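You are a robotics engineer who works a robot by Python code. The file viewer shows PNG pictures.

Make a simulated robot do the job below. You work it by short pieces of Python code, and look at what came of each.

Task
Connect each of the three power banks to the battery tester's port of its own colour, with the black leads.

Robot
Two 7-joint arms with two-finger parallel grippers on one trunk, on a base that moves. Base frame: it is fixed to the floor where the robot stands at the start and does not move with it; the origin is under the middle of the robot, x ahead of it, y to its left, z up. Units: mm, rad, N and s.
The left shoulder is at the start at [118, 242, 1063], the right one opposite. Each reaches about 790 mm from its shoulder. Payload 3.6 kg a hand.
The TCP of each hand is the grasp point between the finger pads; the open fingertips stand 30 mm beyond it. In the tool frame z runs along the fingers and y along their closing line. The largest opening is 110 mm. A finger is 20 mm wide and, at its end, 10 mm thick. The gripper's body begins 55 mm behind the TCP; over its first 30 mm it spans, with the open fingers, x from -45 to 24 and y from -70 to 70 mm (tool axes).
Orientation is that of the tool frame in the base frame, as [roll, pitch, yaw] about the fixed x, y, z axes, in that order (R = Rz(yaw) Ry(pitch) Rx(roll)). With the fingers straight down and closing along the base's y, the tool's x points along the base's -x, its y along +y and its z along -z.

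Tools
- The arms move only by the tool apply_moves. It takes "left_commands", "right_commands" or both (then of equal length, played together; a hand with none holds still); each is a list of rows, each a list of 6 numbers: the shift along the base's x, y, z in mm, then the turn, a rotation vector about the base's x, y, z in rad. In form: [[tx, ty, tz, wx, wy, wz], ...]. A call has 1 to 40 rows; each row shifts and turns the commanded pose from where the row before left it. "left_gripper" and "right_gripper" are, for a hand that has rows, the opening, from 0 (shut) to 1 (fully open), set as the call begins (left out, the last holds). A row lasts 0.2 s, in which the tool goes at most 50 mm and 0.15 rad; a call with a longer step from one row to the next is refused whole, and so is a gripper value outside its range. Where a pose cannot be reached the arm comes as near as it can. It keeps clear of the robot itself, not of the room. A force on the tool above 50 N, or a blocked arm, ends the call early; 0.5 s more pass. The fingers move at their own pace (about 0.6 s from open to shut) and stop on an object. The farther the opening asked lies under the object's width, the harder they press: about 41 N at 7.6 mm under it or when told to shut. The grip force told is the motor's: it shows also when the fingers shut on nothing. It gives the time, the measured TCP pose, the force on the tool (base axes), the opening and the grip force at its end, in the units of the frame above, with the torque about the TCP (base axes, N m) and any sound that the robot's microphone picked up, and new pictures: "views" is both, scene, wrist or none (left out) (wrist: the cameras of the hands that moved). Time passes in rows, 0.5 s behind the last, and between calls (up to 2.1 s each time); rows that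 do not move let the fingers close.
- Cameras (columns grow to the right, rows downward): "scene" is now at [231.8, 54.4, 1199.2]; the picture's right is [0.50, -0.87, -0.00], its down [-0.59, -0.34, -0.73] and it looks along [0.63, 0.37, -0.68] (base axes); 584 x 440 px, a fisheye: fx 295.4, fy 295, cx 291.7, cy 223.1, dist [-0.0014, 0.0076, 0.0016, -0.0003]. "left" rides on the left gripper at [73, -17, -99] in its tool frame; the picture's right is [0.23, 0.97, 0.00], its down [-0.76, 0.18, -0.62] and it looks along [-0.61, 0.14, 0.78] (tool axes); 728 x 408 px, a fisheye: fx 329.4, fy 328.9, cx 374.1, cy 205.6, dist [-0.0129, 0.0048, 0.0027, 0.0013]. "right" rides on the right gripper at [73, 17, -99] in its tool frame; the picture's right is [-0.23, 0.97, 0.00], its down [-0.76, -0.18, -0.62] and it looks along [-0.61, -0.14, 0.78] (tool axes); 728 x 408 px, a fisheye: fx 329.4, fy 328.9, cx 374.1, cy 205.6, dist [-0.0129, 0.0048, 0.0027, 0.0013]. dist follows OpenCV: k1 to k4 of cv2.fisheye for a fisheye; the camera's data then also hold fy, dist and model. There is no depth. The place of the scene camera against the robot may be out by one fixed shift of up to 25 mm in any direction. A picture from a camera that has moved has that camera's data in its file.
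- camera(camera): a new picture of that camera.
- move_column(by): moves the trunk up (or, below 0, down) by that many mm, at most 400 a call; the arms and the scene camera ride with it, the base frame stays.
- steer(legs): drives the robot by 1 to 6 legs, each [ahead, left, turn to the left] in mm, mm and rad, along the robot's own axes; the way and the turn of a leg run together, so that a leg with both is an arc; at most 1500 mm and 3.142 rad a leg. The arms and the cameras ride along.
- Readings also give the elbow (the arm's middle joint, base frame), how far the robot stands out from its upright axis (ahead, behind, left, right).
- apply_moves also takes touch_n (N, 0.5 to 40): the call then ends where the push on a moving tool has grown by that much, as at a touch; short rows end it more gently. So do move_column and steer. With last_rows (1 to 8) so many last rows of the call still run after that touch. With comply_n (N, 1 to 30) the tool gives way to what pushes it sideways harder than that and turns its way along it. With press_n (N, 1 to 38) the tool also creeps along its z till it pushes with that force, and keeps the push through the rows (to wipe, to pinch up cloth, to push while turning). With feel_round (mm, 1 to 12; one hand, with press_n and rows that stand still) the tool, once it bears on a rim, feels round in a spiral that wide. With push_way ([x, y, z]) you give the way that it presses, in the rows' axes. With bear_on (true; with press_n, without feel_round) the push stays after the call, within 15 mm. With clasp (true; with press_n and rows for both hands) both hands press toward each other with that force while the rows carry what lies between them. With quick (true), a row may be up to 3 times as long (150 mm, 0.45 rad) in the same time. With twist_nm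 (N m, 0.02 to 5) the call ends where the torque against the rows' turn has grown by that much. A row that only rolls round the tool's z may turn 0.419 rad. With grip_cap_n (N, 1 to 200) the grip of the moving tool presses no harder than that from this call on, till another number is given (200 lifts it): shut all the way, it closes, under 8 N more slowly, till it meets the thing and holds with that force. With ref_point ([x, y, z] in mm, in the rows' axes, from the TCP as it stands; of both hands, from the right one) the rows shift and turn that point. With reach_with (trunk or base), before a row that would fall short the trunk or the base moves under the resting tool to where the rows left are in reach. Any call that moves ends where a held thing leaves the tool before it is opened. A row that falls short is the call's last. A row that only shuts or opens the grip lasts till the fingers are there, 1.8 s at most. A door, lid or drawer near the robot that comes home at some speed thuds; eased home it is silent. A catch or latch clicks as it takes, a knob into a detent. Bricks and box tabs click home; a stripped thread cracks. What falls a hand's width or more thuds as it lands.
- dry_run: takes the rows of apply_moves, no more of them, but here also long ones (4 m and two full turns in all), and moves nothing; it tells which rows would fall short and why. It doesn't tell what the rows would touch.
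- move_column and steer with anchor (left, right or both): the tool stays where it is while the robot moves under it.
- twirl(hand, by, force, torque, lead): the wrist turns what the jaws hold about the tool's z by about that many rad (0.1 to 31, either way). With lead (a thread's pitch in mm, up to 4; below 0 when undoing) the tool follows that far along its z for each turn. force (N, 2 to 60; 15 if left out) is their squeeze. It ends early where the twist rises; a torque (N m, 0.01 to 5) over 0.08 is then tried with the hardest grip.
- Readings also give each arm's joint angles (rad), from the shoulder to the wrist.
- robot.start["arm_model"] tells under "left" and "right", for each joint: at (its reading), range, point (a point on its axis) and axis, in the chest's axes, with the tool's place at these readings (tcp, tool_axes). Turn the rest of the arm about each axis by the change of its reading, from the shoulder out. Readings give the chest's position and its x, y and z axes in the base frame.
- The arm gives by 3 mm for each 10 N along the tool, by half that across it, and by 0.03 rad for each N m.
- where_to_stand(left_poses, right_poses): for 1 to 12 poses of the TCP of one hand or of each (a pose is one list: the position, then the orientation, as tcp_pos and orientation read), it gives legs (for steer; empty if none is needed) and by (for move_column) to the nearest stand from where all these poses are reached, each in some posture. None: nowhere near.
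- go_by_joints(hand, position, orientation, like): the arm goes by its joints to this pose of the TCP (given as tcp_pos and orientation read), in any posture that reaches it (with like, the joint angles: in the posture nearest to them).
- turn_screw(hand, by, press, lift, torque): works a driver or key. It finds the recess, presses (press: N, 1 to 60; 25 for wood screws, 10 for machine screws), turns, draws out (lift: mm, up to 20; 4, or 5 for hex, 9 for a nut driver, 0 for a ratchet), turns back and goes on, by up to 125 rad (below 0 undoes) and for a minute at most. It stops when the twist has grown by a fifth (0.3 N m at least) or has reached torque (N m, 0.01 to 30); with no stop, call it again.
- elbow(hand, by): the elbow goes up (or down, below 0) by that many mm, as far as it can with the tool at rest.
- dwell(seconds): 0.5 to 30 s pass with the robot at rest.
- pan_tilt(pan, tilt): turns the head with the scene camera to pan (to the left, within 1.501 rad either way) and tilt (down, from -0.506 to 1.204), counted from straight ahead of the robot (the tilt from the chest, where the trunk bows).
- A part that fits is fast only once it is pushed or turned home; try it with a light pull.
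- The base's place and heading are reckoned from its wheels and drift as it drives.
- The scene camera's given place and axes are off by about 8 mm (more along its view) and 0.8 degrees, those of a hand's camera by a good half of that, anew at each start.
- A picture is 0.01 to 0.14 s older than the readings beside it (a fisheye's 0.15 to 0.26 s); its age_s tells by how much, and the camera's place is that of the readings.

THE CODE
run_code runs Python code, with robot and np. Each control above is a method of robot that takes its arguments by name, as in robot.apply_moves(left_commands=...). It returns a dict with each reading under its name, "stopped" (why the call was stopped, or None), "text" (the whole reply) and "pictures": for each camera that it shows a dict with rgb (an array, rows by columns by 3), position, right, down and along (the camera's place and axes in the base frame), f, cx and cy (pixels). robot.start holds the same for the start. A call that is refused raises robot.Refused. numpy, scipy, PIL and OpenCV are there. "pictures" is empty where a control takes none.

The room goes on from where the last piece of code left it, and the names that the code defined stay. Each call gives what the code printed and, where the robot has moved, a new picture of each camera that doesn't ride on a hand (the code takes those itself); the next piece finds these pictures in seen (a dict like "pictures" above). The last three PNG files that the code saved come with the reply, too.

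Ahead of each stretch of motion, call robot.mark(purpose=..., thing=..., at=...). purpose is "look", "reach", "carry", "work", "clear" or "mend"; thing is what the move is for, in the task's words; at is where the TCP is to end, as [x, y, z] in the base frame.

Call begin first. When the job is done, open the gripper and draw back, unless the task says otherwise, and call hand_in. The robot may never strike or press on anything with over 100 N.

Request:
begin()

```text
The code runs in /workdir/runs/start0.
time: 0.0
left_tcp_pos: [323.4, 469.4, 1066.5]
left_orientation: [3.141, 0.0, -3.141]
left_contact_force: [0.5, 0.8, 0.0]
left_moment: [0.02, -0.02, 0.01]
left_width: 110.0
left_gripper_force: 0.0
left_joint angles: [0.747, 2.45, -0.428, 2.046, 2.861, -1.695, 0.524]
left_elbow: [36.8, 452.4, 1283.9]
right_tcp_pos: [370.9, -307.4, 1021.9]
right_orientation: [-3.14, 0.001, 3.14]
right_contact_force: [0.2, 0.7, 0.5]
right_moment: [0.01, 0.0, 0.0]
right_width: 110.2
right_gripper_force: 0.0
right_joint angles: [2.428, 1.292, -1.623, 2.293, -1.96, 2.321, -2.934]
right_elbow: [213.3, -535.9, 1125.8]
trunk travel left (down, up): [-181.0, 582.0]
robot x, y, heading: [1.8, 1.4, -0.002]
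stands out: [426.0, 270.0, 539.0, 599.0]
chest position: [98.7, 0.1, 1067.7]
chest axes: [[0.9617, 0.0, -0.274], [0.0, 1.0, 0.0], [0.274, 0.0, 0.9617]]
head pan, tilt: [0.524, 0.749]
at 0 s; pictures: scene
```

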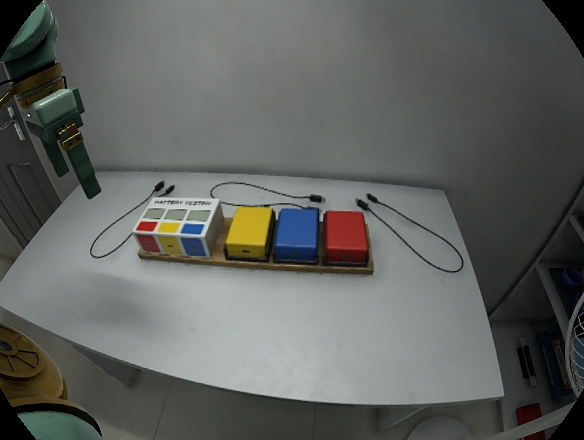

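```python
import cv2, json
from PIL import Image
print({k:v for k,v in robot.start.items() if k not in('pictures','text')})
P={}
for c in ['scene','left','right']:
    r=robot.camera(camera=c)
    p=r['pictures'][c];P[c]=p
    print(c,{k:v for k,v in p.items() if k!='rgb'})
    Image.fromarray(p['rgb']).resize((p['rgb'].shape[1]*2,p['rgb'].shape[0]*2),Image.LANCZOS).save(f'{c}0.png')
```

```text
{'stopped': None, 'time': 0.0, 'left_tcp_pos': [323.4, 469.4, 1066.5], 'left_orientation': [3.141, 0.0, -3.141], 'left_contact_force': [0.5, 0.8, 0.0], 'left_moment': [0.02, -0.02, 0.01], 'left_width': 110.0, 'left_gripper_force': 0.0, 'left_joint angles': [0.747, 2.45, -0.428, 2.046, 2.861, -1.695, 0.524], 'left_elbow': [36.8, 452.4, 1283.9], 'right_tcp_pos': [370.9, -307.4, 1021.9], 'right_orientation': [-3.14, 0.001, 3.14], 'right_contact_force': [0.2, 0.7, 0.5], 'right_moment': [0.01, 0.0, 0.0], 'right_width': 110.2, 'right_gripper_force': 0.0, 'right_joint angles': [2.428, 1.292, -1.623, 2.293, -1.96, 2.321, -2.934], 'right_elbow': [213.3, -535.9, 1125.8], 'trunk travel left (down, up)': [-181.0, 582.0], 'robot x, y, heading': [1.8, 1.4, -0.002], 'stands out': [426.0, 270.0, 539.0, 599.0], 'chest position': [98.7, 0.1, 1067.7], 'chest axes': [[0.9617, 0.0, -0.274], [0.0, 1.0, 0.0], [0.274, 0.0, 0.9617]], 'head pan, tilt': [0.524, 0.749], 'arm_model': {'left': {'at': [0.74787, 2.44992, -0.42778, 2.04587, 2.8599, -1.69454, 0.52342], 'range': [[-1.15192, 2.96706], [-0.40143, 2.56563], [-2.56563, 2.56563], [0.03491, 2.51327], [-2.86234, 2.86234], [-2.86234, 2.86234], [-3.00197, 3.00197]], 'point': [[19.4, 173.7, 0.2], [19.4, 241.7, 0.2], [-29.6, 301.4, 53.0], [-119.4, 450.0, 188.7], [-30.2, 470.1, 220.0], [164.3, 468.6, 243.5], [179.4, 468.7, 190.6]], 'axis': [[0.0, -1.0, 0.0],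 [0.7328, 0.0, 0.6804], [0.524, -0.6378, -0.5644], [0.0909, 0.7008, -0.7075], [-0.9928, 0.0077, -0.1199], [-0.5533, -0.7508, 0.3609], [-0.275, -0.0014, 0.9614]], 'slides': [False, False, False, False, False, False, False], 'tcp': [216.5, 468.8, 60.8], 'tool_axes': [[-0.9615, -0.0002, -0.275], [-0.0006, 1.0, 0.0012], [0.275, 0.0014, -0.9614]]}, 'right': {'at': [2.42845, 1.29085, -1.62316, 2.29389, -1.96018, 2.32094, -2.93372], 'range': [[-1.15192, 2.96706], [-0.40143, 2.56563], [-2.56563, 2.56563], [0.03491, 2.51327], [-2.86234, 2.86234], [-2.86234, 2.86234], [-3.00197, 3.00197]], 'point': [[19.4, -173.7, 0.2], [19.4, -241.7, 0.2], [36.4, -331.7, 19.7], [95.3, -533.5, 85.5], [147.2, -471.6, 138.5], [221.7, -306.5, 213.1], [236.8, -306.5, 160.2]], 'axis': [[0.0, -1.0, 0.0], [0.7567, 0.0, -0.6538], [0.1806, -0.9611, 0.209], [-0.7227, 0.0145, 0.691], [0.3807, 0.8427, 0.3806], [-0.0342, 0.8479, -0.5291], [0.2739, 0.0008, -0.9617]], 'slides': [False, False, False, False, False, False, False], 'tcp': [273.8, -306.4, 30.3], 'tool_axes': [[-0.9617, 0.001, -0.2739], [0.0008, 1.0, 0.001], [0.2739, 0.0008, -0.9617]]}}}
scene {'position': array([ 231.8,   54.4, 1199.2]), 'right': array([ 4.994e-01, -8.664e-01, -2.000e-04]), 'down': array([-0.5897, -0.3397, -0.7327]), 'along': array([ 0.6347,  0.366 , -0.6805]), 'f': 295.4, 'cx': 291.7, 'cy': 223.1, 'fy': 295.0, 'dist': array([-0.0014,  0.0076,  0.0016, -0.0003]), 'model': 'fisheye', 'age_s': 0.22}
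left {'position': array([ 250.8,  449.7, 1168.6]), 'right': array([-2.261e-01,  9.741e-01,  7.000e-04]), 'down': array([0.7621, 0.1764, 0.623 ]), 'along': array([ 0.6068,  0.1415, -0.7822]), 'f': 329.4, 'cx': 374.1, 'cy': 205.6, 'fy': 328.9, 'dist': array([-0.0129,  0.0048,  0.0027,  0.0013]), 'model': 'fisheye', 'age_s': 0.189}
right {'position': array([ 297.8, -290.4, 1120.1]), 'right': array([0.2273, 0.9738, 0.0011]), 'down': array([ 0.7616, -0.1785,  0.6229]), 'along': array([ 0.6068, -0.1407, -0.7822]), 'f': 329.4, 'cx': 374.1, 'cy': 205.6, 'fy': 328.9, 'dist': array([-0.0129,  0.0048,  0.0027,  0.0013]), 'model': 'fisheye', 'age_s': 0.213}
at 0 s; pictures: scene0.png, left0.png, right0.png
```

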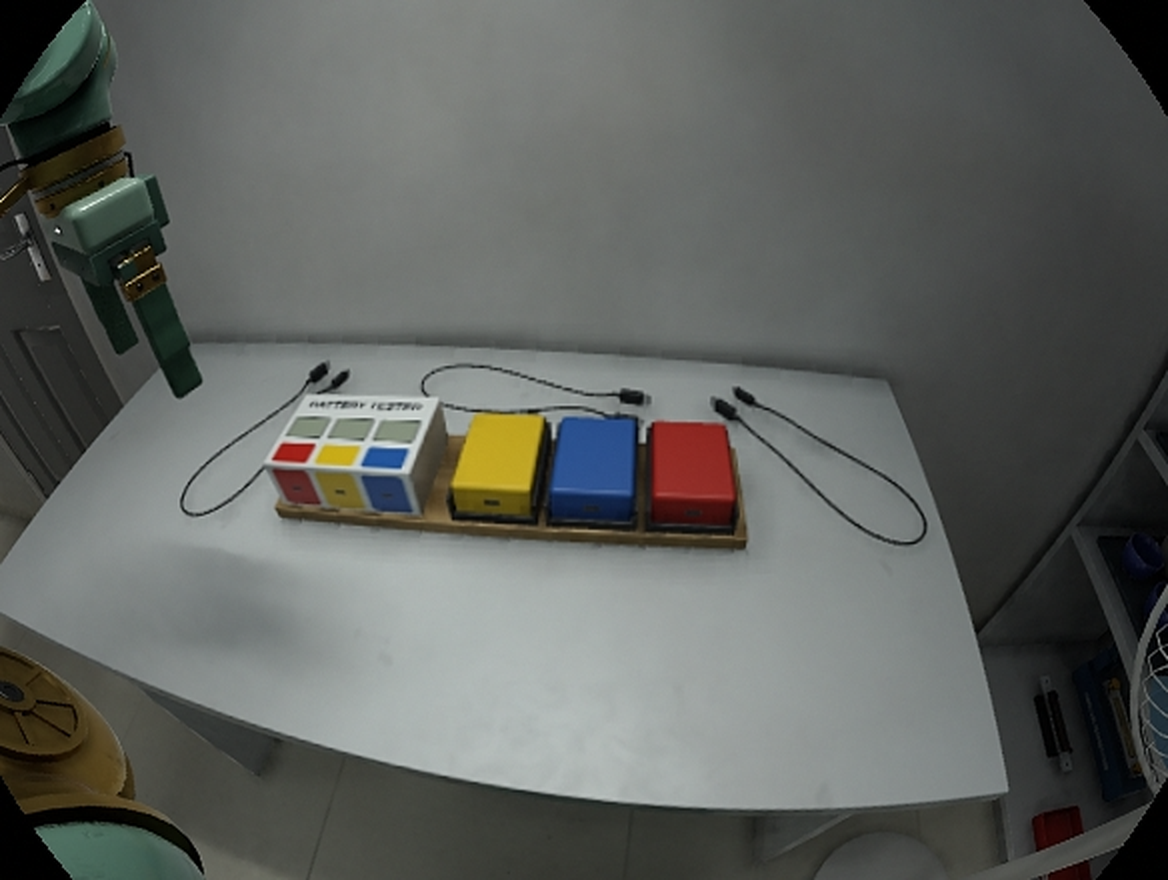

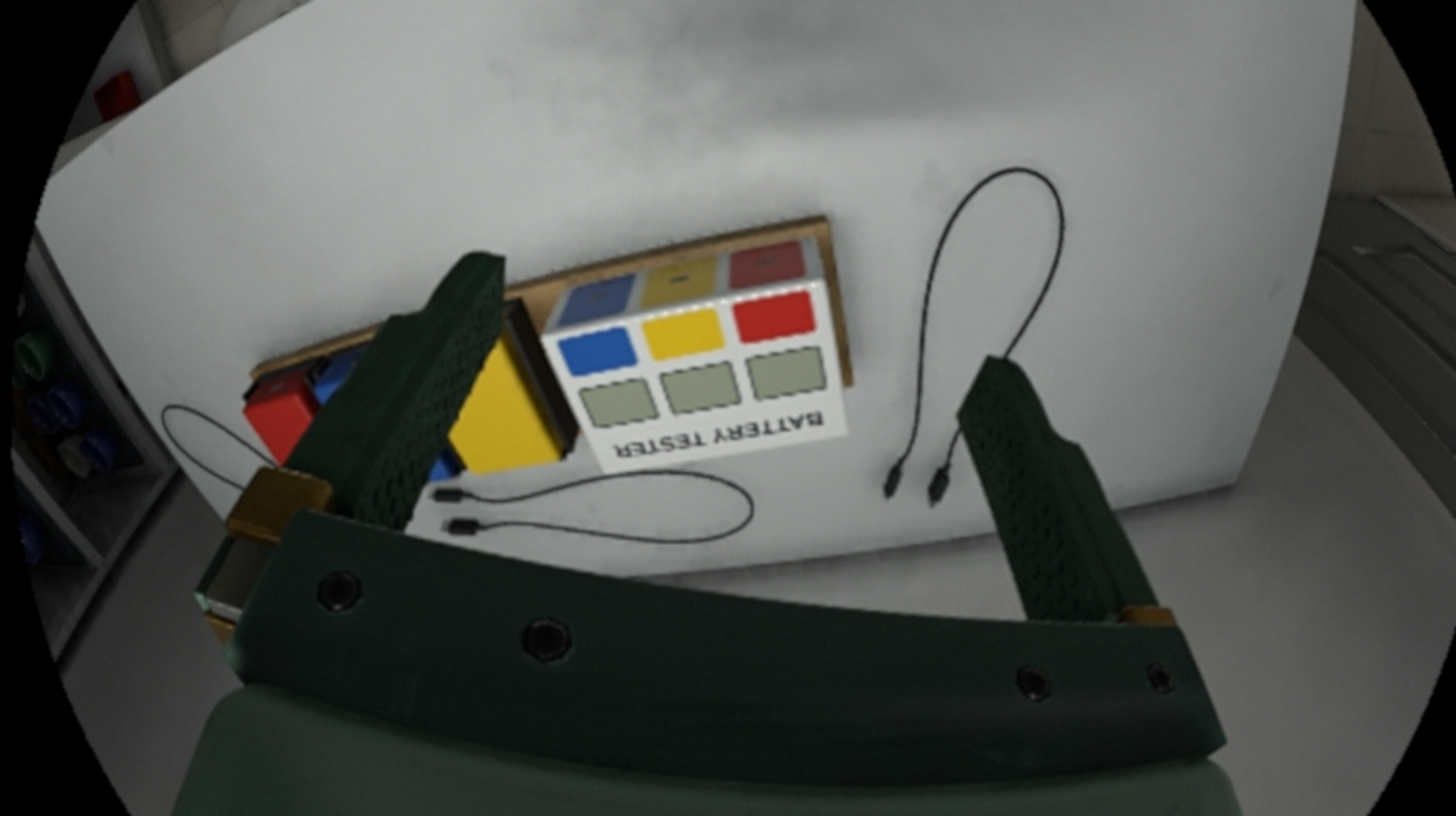

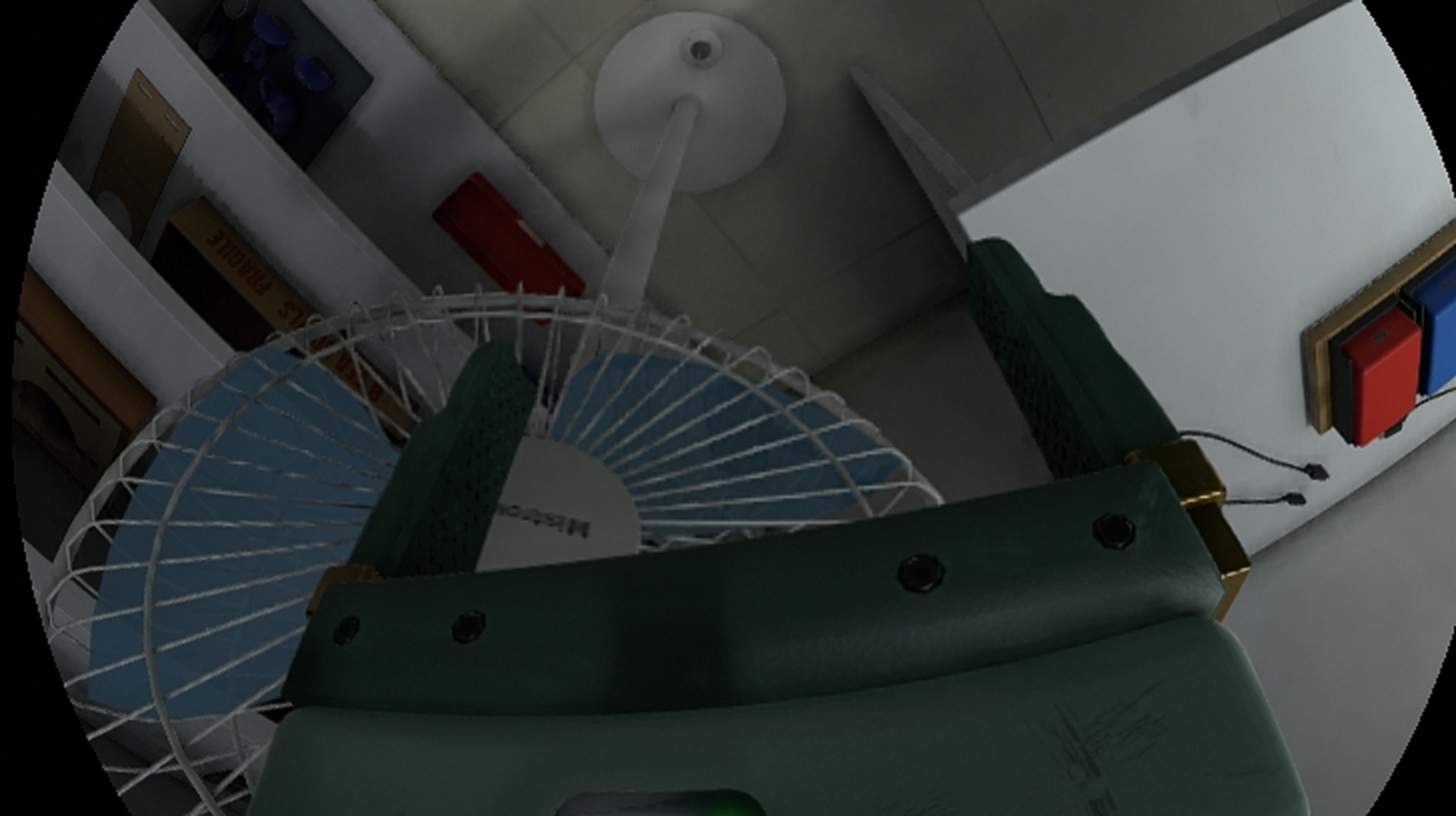

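```python
from scipy.spatial.transform import Rotation as Rot
from scipy.optimize import least_squares
np.set_printoptions(precision=3,suppress=True,linewidth=160)
def ray(p,uv):
    x=(uv[0]-p['cx'])/p['f']; y=(uv[1]-p['cy'])/p['fy']
    td=np.hypot(x,y); k=p['dist']; t=td
    for _ in range(20):
        t=td/(1+k[0]*t**2+k[1]*t**4+k[2]*t**6+k[3]*t**8)
    s=np.sin(t)/max(td,1e-9)
    d=np.array(p['right'])*x*s+np.array(p['down'])*y*s+np.array(p['along'])*np.cos(t)
    return np.array(p['position'],float),d/np.linalg.norm(d)
def proj(p,X):
    d=np.array(X,float)-p['position']
    x=d@p['right'];y=d@p['down'];z=d@p['along']
    r=np.hypot(x,y);t=np.arctan2(r,z);k=p['dist']
    td=t*(1+k[0]*t**2+k[1]*t**4+k[2]*t**6+k[3]*t**8)
    return np.stack([p['cx']+p['f']*td*x/r,p['cy']+p['fy']*td*y/r],-1)
def onz(p,uv,z):
    o,d=ray(p,uv);return o+d*(z-o[2])/d[2]
def tri(obs):
    A=np.zeros((3,3));b=np.zeros(3)
    rs=[ray(p,uv) for p,uv in obs]
    for o,d in rs:
        M=np.eye(3)-np.outer(d,d);A+=M;b+=M@o
    X=np.linalg.solve(A,b)
    return X,[round(float(np.linalg.norm(np.cross(X-o,d))),2) for o,d in rs]
def crop(p,x0,y0,x1,y1,s,name,gam=1.0,pts=None,step=10):
    im=p['rgb'] if isinstance(p,dict) else p
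    a=np.asarray(im,np.float32)[y0:y1,x0:x1]
    a=cv2.resize(a,None,fx=s,fy=s,interpolation=cv2.INTER_CUBIC)
    a=(255*(np.clip(a,0,255)/255)**gam).astype(np.uint8).copy()
    for x in range((x0//step+1)*step,x1,step):
        X=int((x-x0+.5)*s);cv2.line(a,(X,0),(X,8),(255,0,255),1);cv2.putText(a,str(x),(X-12,20),0,0.38,(255,0,255),1)
    for y in range((y0//step+1)*step,y1,step):
        Y=int((y-y0+.5)*s);cv2.line(a,(0,Y),(8,Y),(255,0,255),1);cv2.putText(a,str(y),(10,Y+4),0,0.38,(255,0,255),1)
    if pts is not None:
        for q in pts:
            cv2.drawMarker(a,(int((q[0]-x0+.5)*s),int((q[1]-y0+.5)*s)),(0,255,0),cv2.MARKER_CROSS,9,1)
    if name: Image.fromarray(a).save(name)
    return a
def shot(c,n=6):
    ps=[robot.camera(camera=c)['pictures'][c] for _ in range(n)]
    p=dict(ps[-1]);p['rgb']=np.mean([q['rgb'].astype(np.float32) for q in ps],0)
    return p
S0=shot('scene');L0=shot('left');R0=shot('right')
print(np.abs(S0['rgb']-P['scene']['rgb']).mean())
crop(S0,120,170,300,280,8,'a.png',0.8)
crop(S0,280,170,480,290,7,'b.png',0.8)
crop(L0,200,90,500,290,5,'c.png',0.8,step=20)
h=lambda u,v:(u/2-.25,v/2-.25)
for n,a,b in [('tester back left',(305,395),(847,433)),('tester back right',(438,398),(606,474)),('tester front left',(265,465),(825,279)),('front right',(410,474),(541,335)),('plugA',(318,372),(939,484)),('plugB',(340,379),(893,478)),('plug mid',(632,397),(463,526)),('table bl',(188,343),(1236,485))]:
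    print(n,tri([(S0,h(*a)),(L0,h(*b))]))
print('table fr',tri([(S0,h(1007,792)),(R0,h(957,213))]))
print('plug r1',tri([(S0,h(724,408)),(R0,h(1317,471))]))
print('plug r2',tri([(S0,h(744,396)),(R0,h(1295,498))]))
```

```text
0.6686032
tester back left (array([510.049, 580.016, 823.82 ]), [8.88, 8.88])
tester back right (array([573.911, 423.381, 835.055]), [10.01, 10.01])
tester front left (array([410.109, 535.011, 813.3  ]), [5.42, 5.42])
front right (array([473.204, 372.099, 832.332]), [6.79, 6.79])
plugA (array([612.169, 714.936, 745.391]), [8.35, 8.35])
plugB (array([617.222, 670.385, 743.103]), [7.28, 7.28])
plug mid (array([747.941, 282.988, 770.983]), [9.04, 9.04])
table bl (array([ 604.678, 1212.054,  666.446]), [8.38, 8.38])
table fr (array([ 446.464, -205.345,  779.996]), [2.33, 2.33])
plug r1 (array([748.038, 170.288, 791.342]), [1.7, 1.7])
plug r2 (array([785.935, 157.858, 788.09 ]), [1.68, 1.68])
at 0 s; pictures: a.png, b.png, c.png
```

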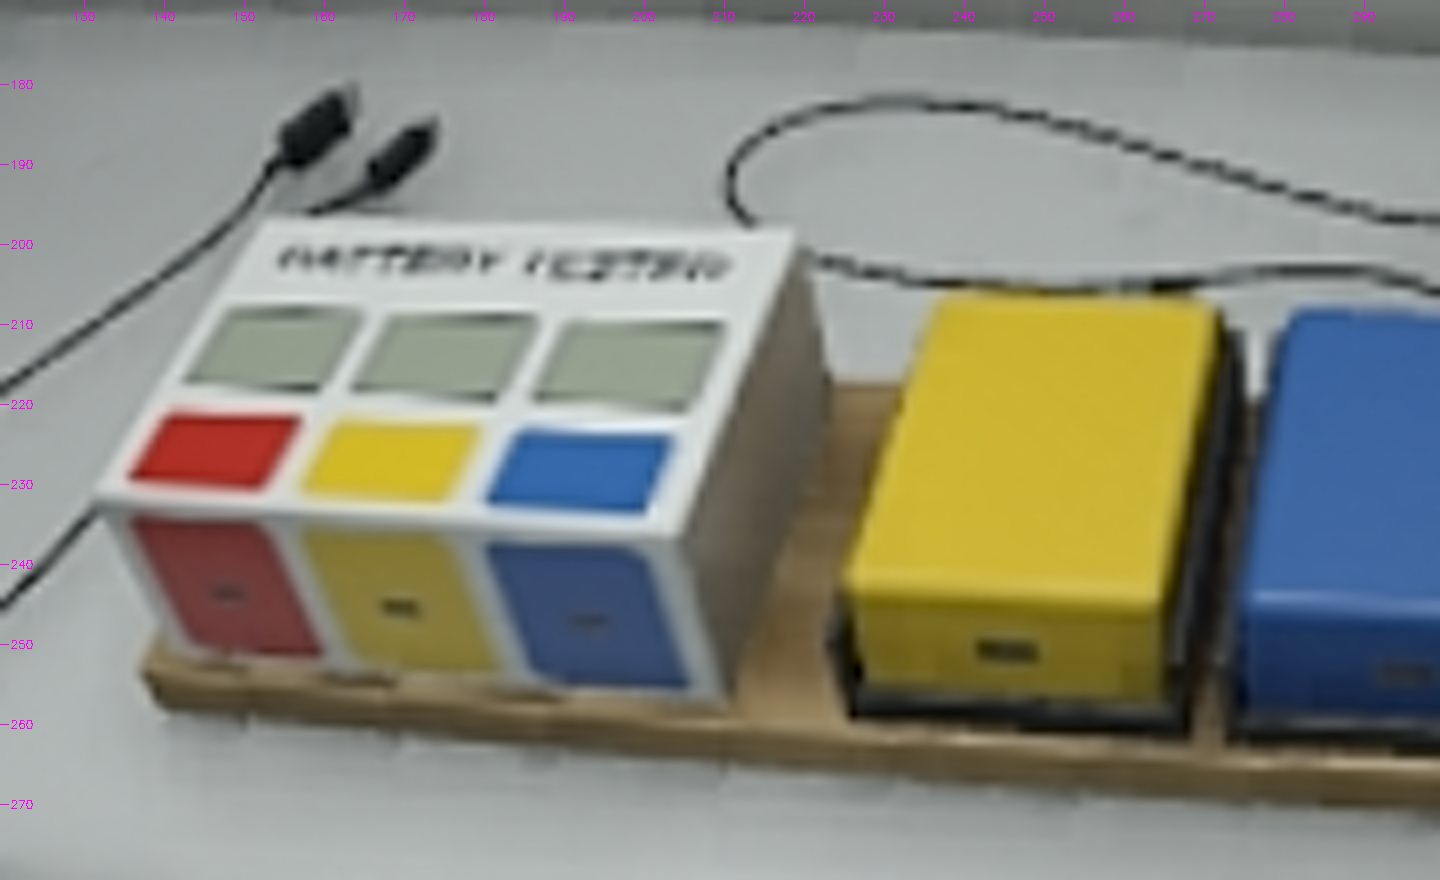

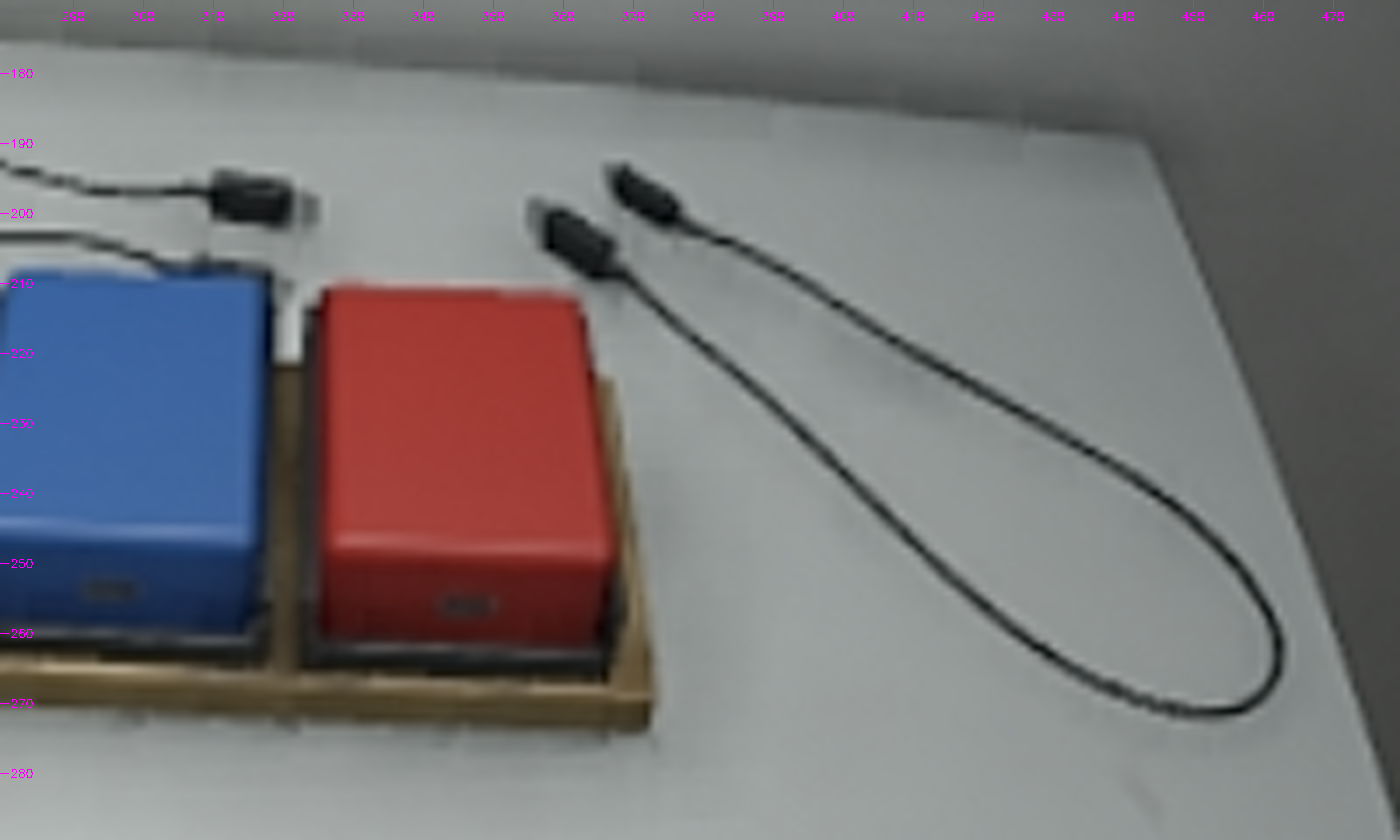

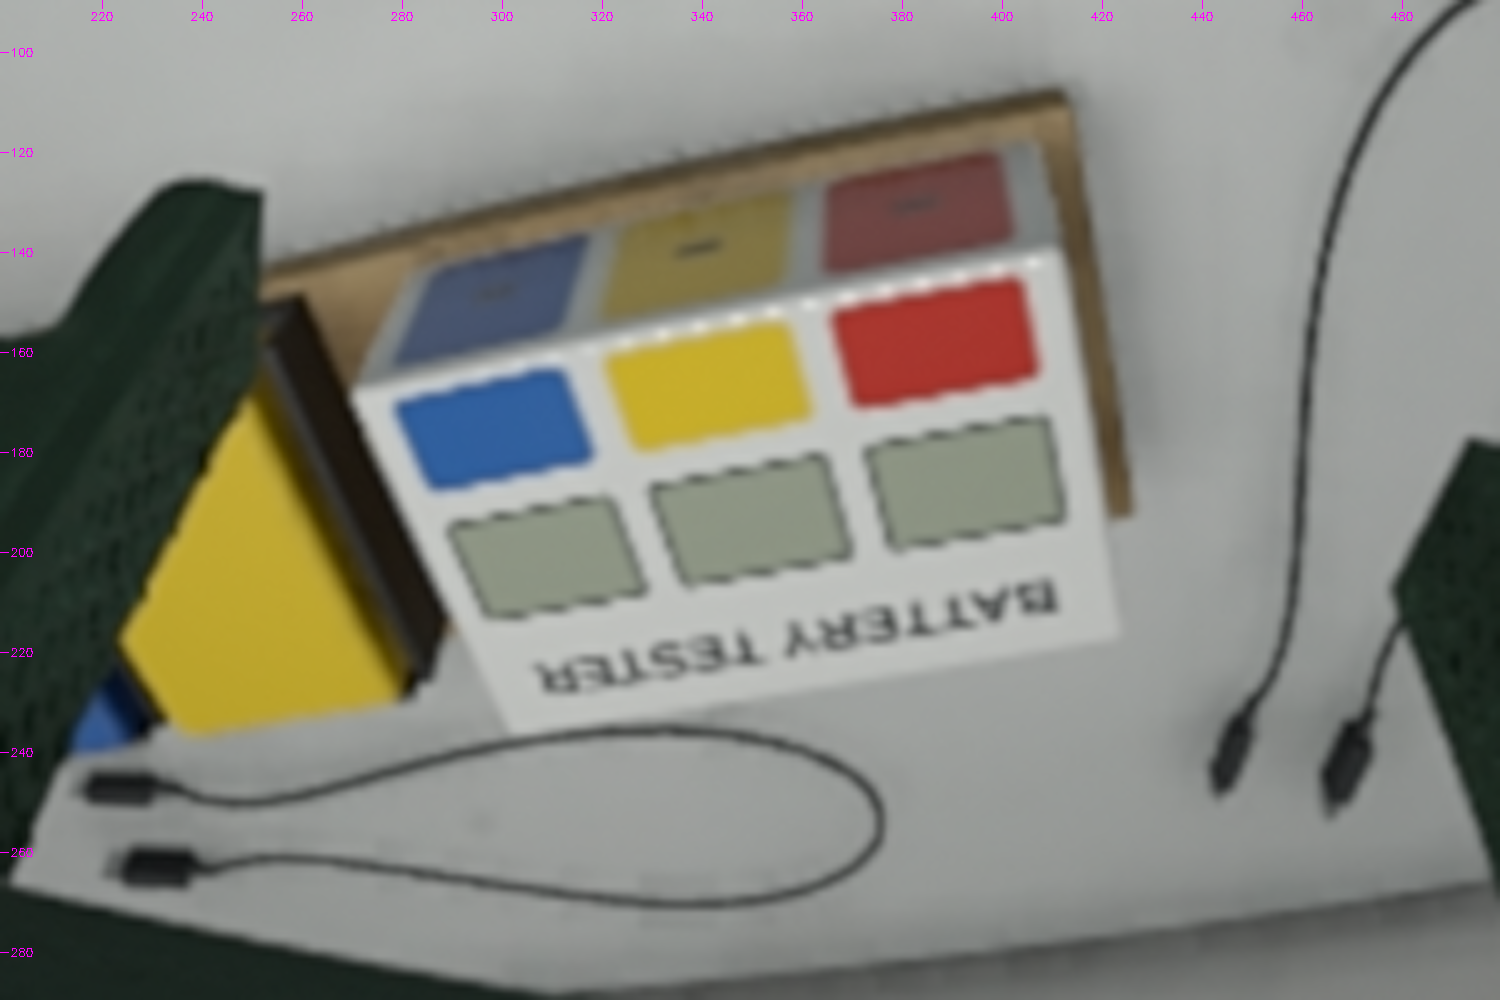

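```python
def corr(p,v):
    q=dict(p);R=Rot.from_rotvec(v[3:6]).as_matrix()
    q['position']=p['position']+v[:3]
    for k in('right','down','along'):q[k]=R@p[k]
    return q
feat=[('T',(153,196.3),(423.3,216.5),'L'),('T',(218.8,198),(302.3,237),'L'),('T',(131.7,232),(411.6,139.3),'L'),('T',(204.5,236.3),(270,167),'L'),
('T',(146.2,225.8),(386.7,157.8),'L'),('T',(168.2,227),(341.2,166.7),'L'),('T',(191.8,228.3),(298.2,175.5),'L'),
('p',(147.9,243.5),(382.2,130.3),'L'),('p',(169.4,245.3),(339.2,139),'L'),('p',(193.1,247.2),(298.8,147.8),'L'),
('g',(159,185.7),(468.8,242),'L'),('g',(169.7,189.3),(445.8,240),'L'),('g',(315.5,198),(230.9,263),'L'),
('g',(361.8,204),h(1317,471),'R'),('g',(371.6,197.5),h(1295,498),'R'),('t',h(1007,792),h(957,213),'R'),('t',h(188,343),h(1236,485),'L'),('b',(137.3,253),(413.5,110.5),'L')]
feat=[f for i,f in enumerate(feat) if i!=16]
def res(v):
    s=corr(S0,v[:6]);c={'L':corr(L0,v[6:12]),'R':corr(R0,v[12:18])}
    z={'t':v[18],'g':v[18]+5,'T':v[19],'p':v[20],'b':v[21]}
    r=[]
    for k,a,b,w in feat:
        r+=list((proj(c[w],onz(s,a,z[k]))-b)/0.7)
    r+=list(v[:3]/14)+list(v[3:6]/0.01)+list(v[6:9]/3)+list(v[9:12]/0.005)+list(v[12:15]/3)+list(v[15:18]/0.005)
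    return r
o=least_squares(res,np.r_[np.zeros(18),770,840,810,780],x_scale='jac');print(o.x,o.cost,np.sqrt(np.diag(np.linalg.inv(o.jac.T@o.jac))))
print(o.fun)
Sc=corr(S0,o.x[:6]);Lc=corr(L0,o.x[6:12]);Rc=corr(R0,o.x[12:18]);zt=o.x[18]
def plan(p,z,x0,x1,y0,y1,s=1.0,name=None,grid=100):
    xs=np.arange(x1,x0,-1/s);ys=np.arange(y1,y0,-1/s)
    X,Y=np.meshgrid(xs,ys,indexing='ij')
    uv=proj(p,np.stack([X,Y,np.full_like(X,z)],-1)).astype(np.float32)
    a=np.clip(cv2.remap(p['rgb'].astype(np.float32),uv[...,0],uv[...,1],cv2.INTER_CUBIC),0,255).astype(np.uint8)
    for x in range(int(np.ceil(x0/grid))*grid,int(x1),grid):
        cv2.putText(a,str(x),(0,int((x1-x)*s)),0,.4,(255,0,255))
        for y in range(int(np.ceil(y0/grid))*grid,int(y1),grid):
            cv2.drawMarker(a,(int((y1-y)*s),int((x1-x)*s)),(255,0,255),0,5)
            cv2.putText(a,str(y),(int((y1-y)*s),10),0,.4,(255,0,255))
    if name:Image.fromarray(a).save(name)
    return a
plan(Sc,zt,0,1050,-450,1100,0.9,'a.png');plan(Lc,zt,0,1050,-450,1100,0.9,'b.png')
for k,a,b,w in feat: print(k,onz(Sc,a,{'t':zt,'g':zt+5,'T':o.x[19],'p':o.x[20],'b':o.x[21]}[k]))
```

```text
[  4.484   9.291  26.464   0.007   0.02    0.001   1.526  -0.031  -3.944   0.003   0.004   0.003  -1.732  -0.396   2.729   0.005  -0.004   0.    782.581
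 859.891 829.684 799.796] 29.65972564587424 [2.634 4.262 3.4   0.004 0.004 0.004 2.499 2.982 2.672 0.004 0.004 0.004 2.503 2.98  2.693 0.004 0.004 0.004 4.121 3.852 4.046 4.334]
[ 0.437  1.445  0.188 -0.98  -3.68  -1.968 -1.602  1.091  1.856  0.224  1.405  0.115  1.652 -0.023  0.95  -0.243  0.539 -0.363 -1.415  0.054  0.972  0.293
 -1.385 -0.282  0.701 -0.954 -0.566  0.396  1.232  0.311 -0.262 -0.323 -0.294  1.307  0.32   0.664  1.89   0.69   1.961  0.093  0.509 -0.01  -1.315  0.582
  0.774  0.564 -0.577 -0.132  0.91   1.083 -0.862  0.071]
T [491.276 569.587 859.891]
T [557.421 427.086 859.891]
T [391.867 520.869 859.891]
T [460.654 378.868 859.891]
T [420.295 505.762 859.891]
T [442.173 460.053 859.891]
T [463.719 414.705 859.891]
p [403.198 496.696 829.684]
p [424.584 451.454 829.684]
p [446.278 405.293 829.684]
g [582.416 692.128 787.581]
g [585.708 648.045 787.581]
g [732.291 293.181 787.581]
g [766.281 188.225 787.581]
g [801.998 175.256 787.581]
t [ 448.957 -203.353  782.581]
b [383.856 529.938 799.796]
at 0 s; pictures: a.png, b.png
```

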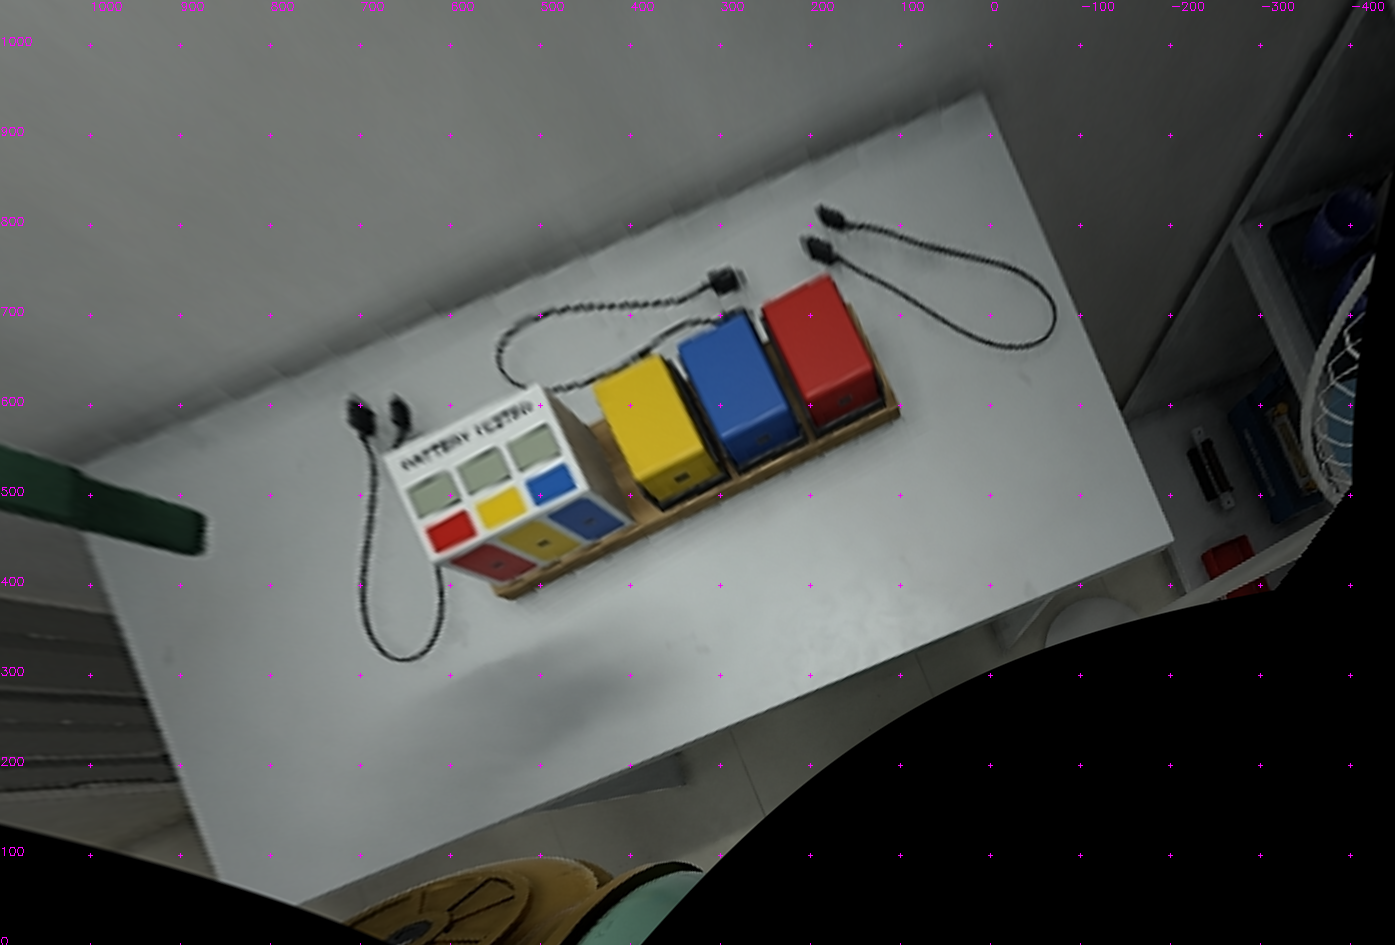

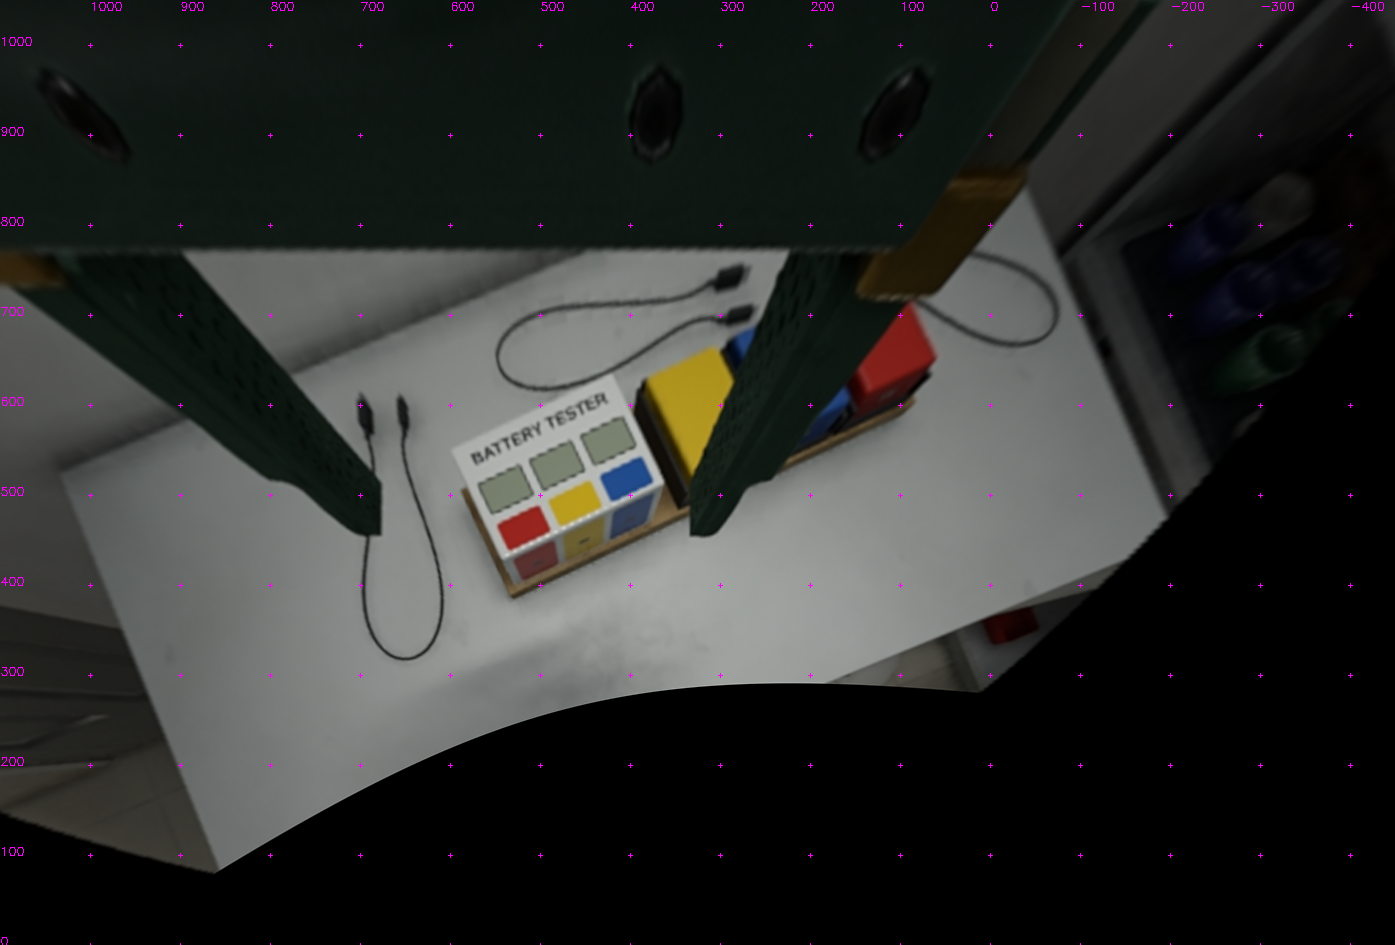

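```python
print('fan base',onz(Rc,h(690,100),30),onz(Rc,h(595,100),20),onz(Rc,h(786,100),20),onz(Rc,h(685,108),50))
for n,uv in [('pole',(622,290)),('hub',(545,520)),('rim top',(560,293)),('rim r',(943,503)),('rim l',(47,610)),('rim r2',(850,410))]:
    print(n,ray(Rc,h(*uv)))
for n,uv in [('rim',(1131,720)),('rim2',(1165,590)),('rim3',(1150,805))]:
    print(n,ray(Sc,h(*uv)))
print('legs',onz(Sc,h(762,860),0),onz(Sc,h(262,777),0),onz(Rc,h(852,68),0))
crop(S0,470,230,584,440,5,'a.png',0.7,step=20)
S1=shot('scene',20);L1=shot('left',20);R1=shot('right',20)
a=np.hstack([crop(L1,435,220,485,260,14,None,0.6),crop(L1,205,235,255,275,14,None,0.6)])
b=np.hstack([crop(R1,630,222,680,262,14,None,0.6),crop(S1,345,180,395,220,14,None,0.6)])
Image.fromarray(np.vstack([a,b])).save('b.png')
```

```text
fan base [ 490.725 -426.487   30.   ] [ 447.655 -581.485   20.   ] [ 529.551 -273.567   20.   ] [ 498.355 -435.359   50.   ]
pole (array([ 296.068, -290.796, 1122.829]), array([ 0.407, -0.283, -0.869]))
hub (array([ 296.068, -290.796, 1122.829]), array([ 0.627, -0.453, -0.634]))
rim top (array([ 296.068, -290.796, 1122.829]), array([ 0.377, -0.37 , -0.849]))
rim r (array([ 296.068, -290.796, 1122.829]), array([ 0.748,  0.129, -0.652]))
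rim l (array([ 296.068, -290.796, 1122.829]), array([ 0.262, -0.944, -0.203]))
rim r2 (array([ 296.068, -290.796, 1122.829]), array([ 0.636,  0.015, -0.772]))
rim (array([ 236.284,   63.691, 1225.664]), array([ 0.473, -0.599, -0.646]))
rim2 (array([ 236.284,   63.691, 1225.664]), array([ 0.62 , -0.579, -0.529]))
rim3 (array([ 236.284,   63.691, 1225.664]), array([ 0.36 , -0.658, -0.661]))
legs [ 495.434 -165.013    0.   ] [ 80.773 815.341   0.   ] [ 499.16 -153.03    0.  ]
at 0 s; pictures: a.png, b.png
```

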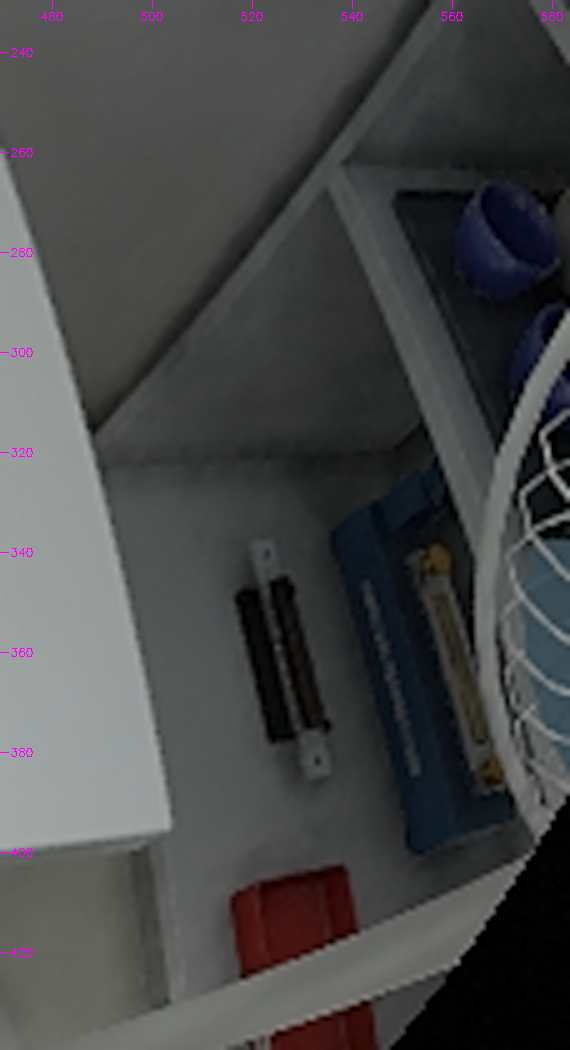

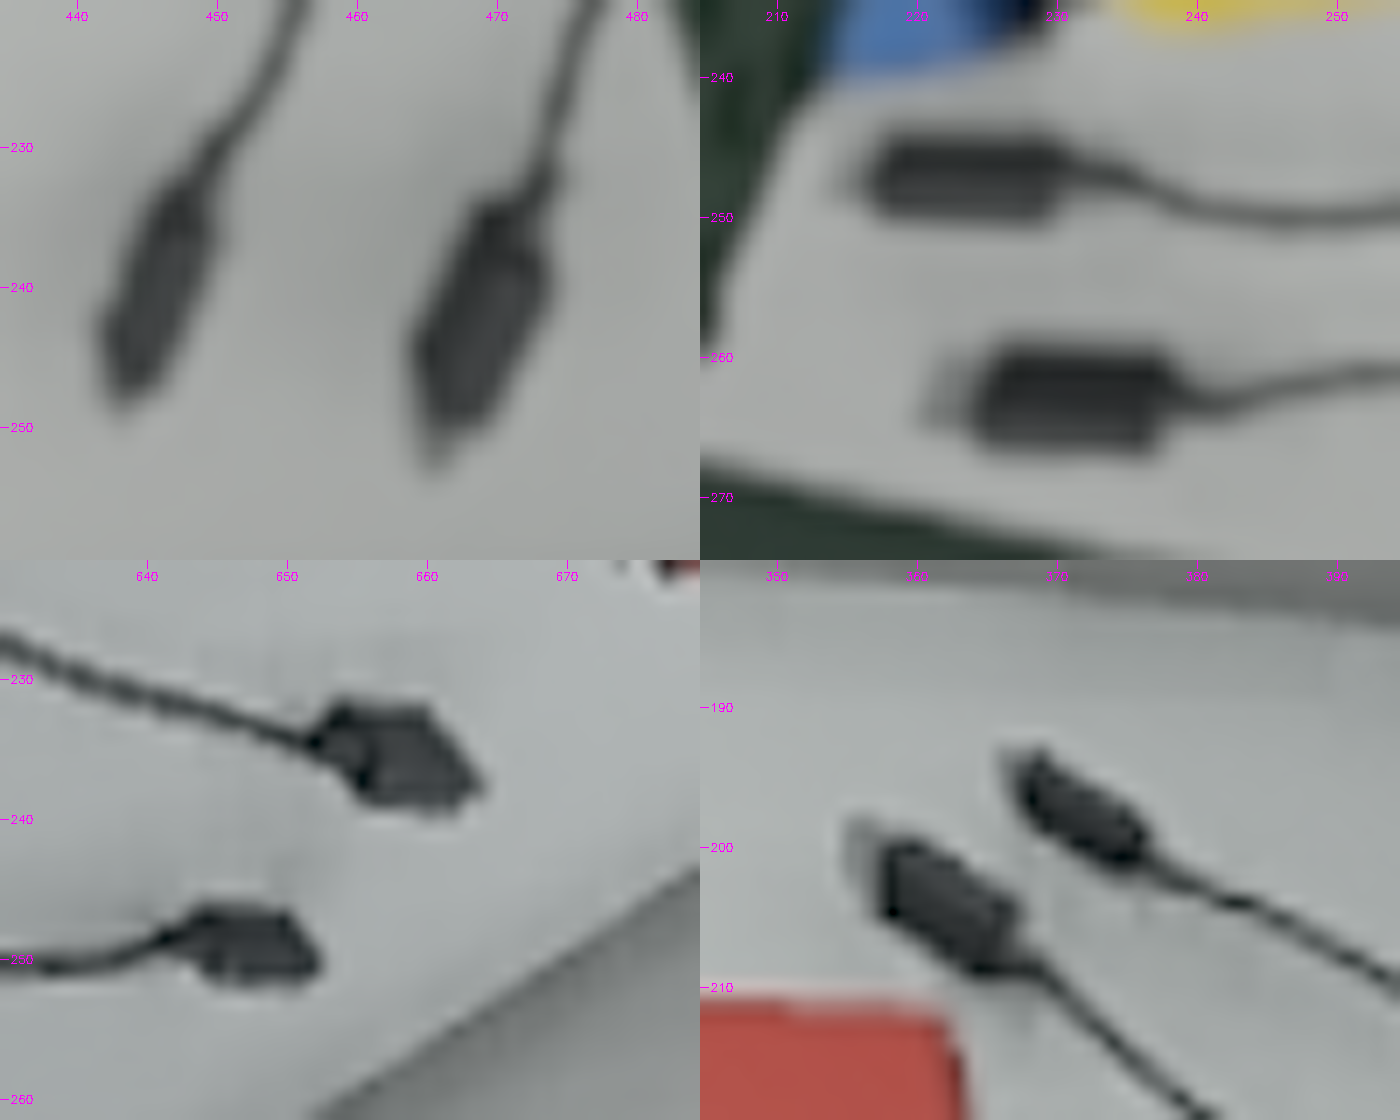

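```python
robot.mark(purpose='look',thing='the table with the battery tester and power banks',at=[371,-307,1022])
r=robot.pan_tilt(pan=-0.12,tilt=1.05)
print(r['text'])
S2=shot('scene')
crop(S2,0,0,584,440,2.4,'a.png',0.7,step=50)
```

```text
time: 1.4
left_tcp_pos: [323.4, 469.4, 1066.6]
left_orientation: [3.141, 0.0, -3.141]
left_contact_force: [-0.7, -0.5, 0.3]
left_moment: [0.03, -0.02, 0.03]
left_width: 110.0
left_gripper_force: 0.0
left_joint angles: [0.747, 2.45, -0.428, 2.046, 2.861, -1.695, 0.524]
left_elbow: [36.8, 452.4, 1283.9]
right_tcp_pos: [370.9, -307.4, 1021.9]
right_orientation: [-3.14, 0.001, 3.14]
right_contact_force: [0.0, -0.6, 0.4]
right_moment: [-0.02, 0.05, 0.0]
right_width: 110.2
right_gripper_force: 0.0
right_joint angles: [2.428, 1.292, -1.623, 2.293, -1.96, 2.321, -2.934]
right_elbow: [213.3, -535.9, 1125.8]
trunk travel left (down, up): [-181.0, 582.0]
robot x, y, heading: [1.8, 1.4, -0.002]
stands out: [426.0, 270.0, 539.0, 599.0]
chest position: [98.7, 0.1, 1067.7]
chest axes: [[0.9617, 0.0, -0.2739], [0.0, 1.0, 0.0], [0.2739, 0.0, 0.9617]]
head pan, tilt: [-0.12, 1.051]
at 1 s; pictures: scene, a.png
```

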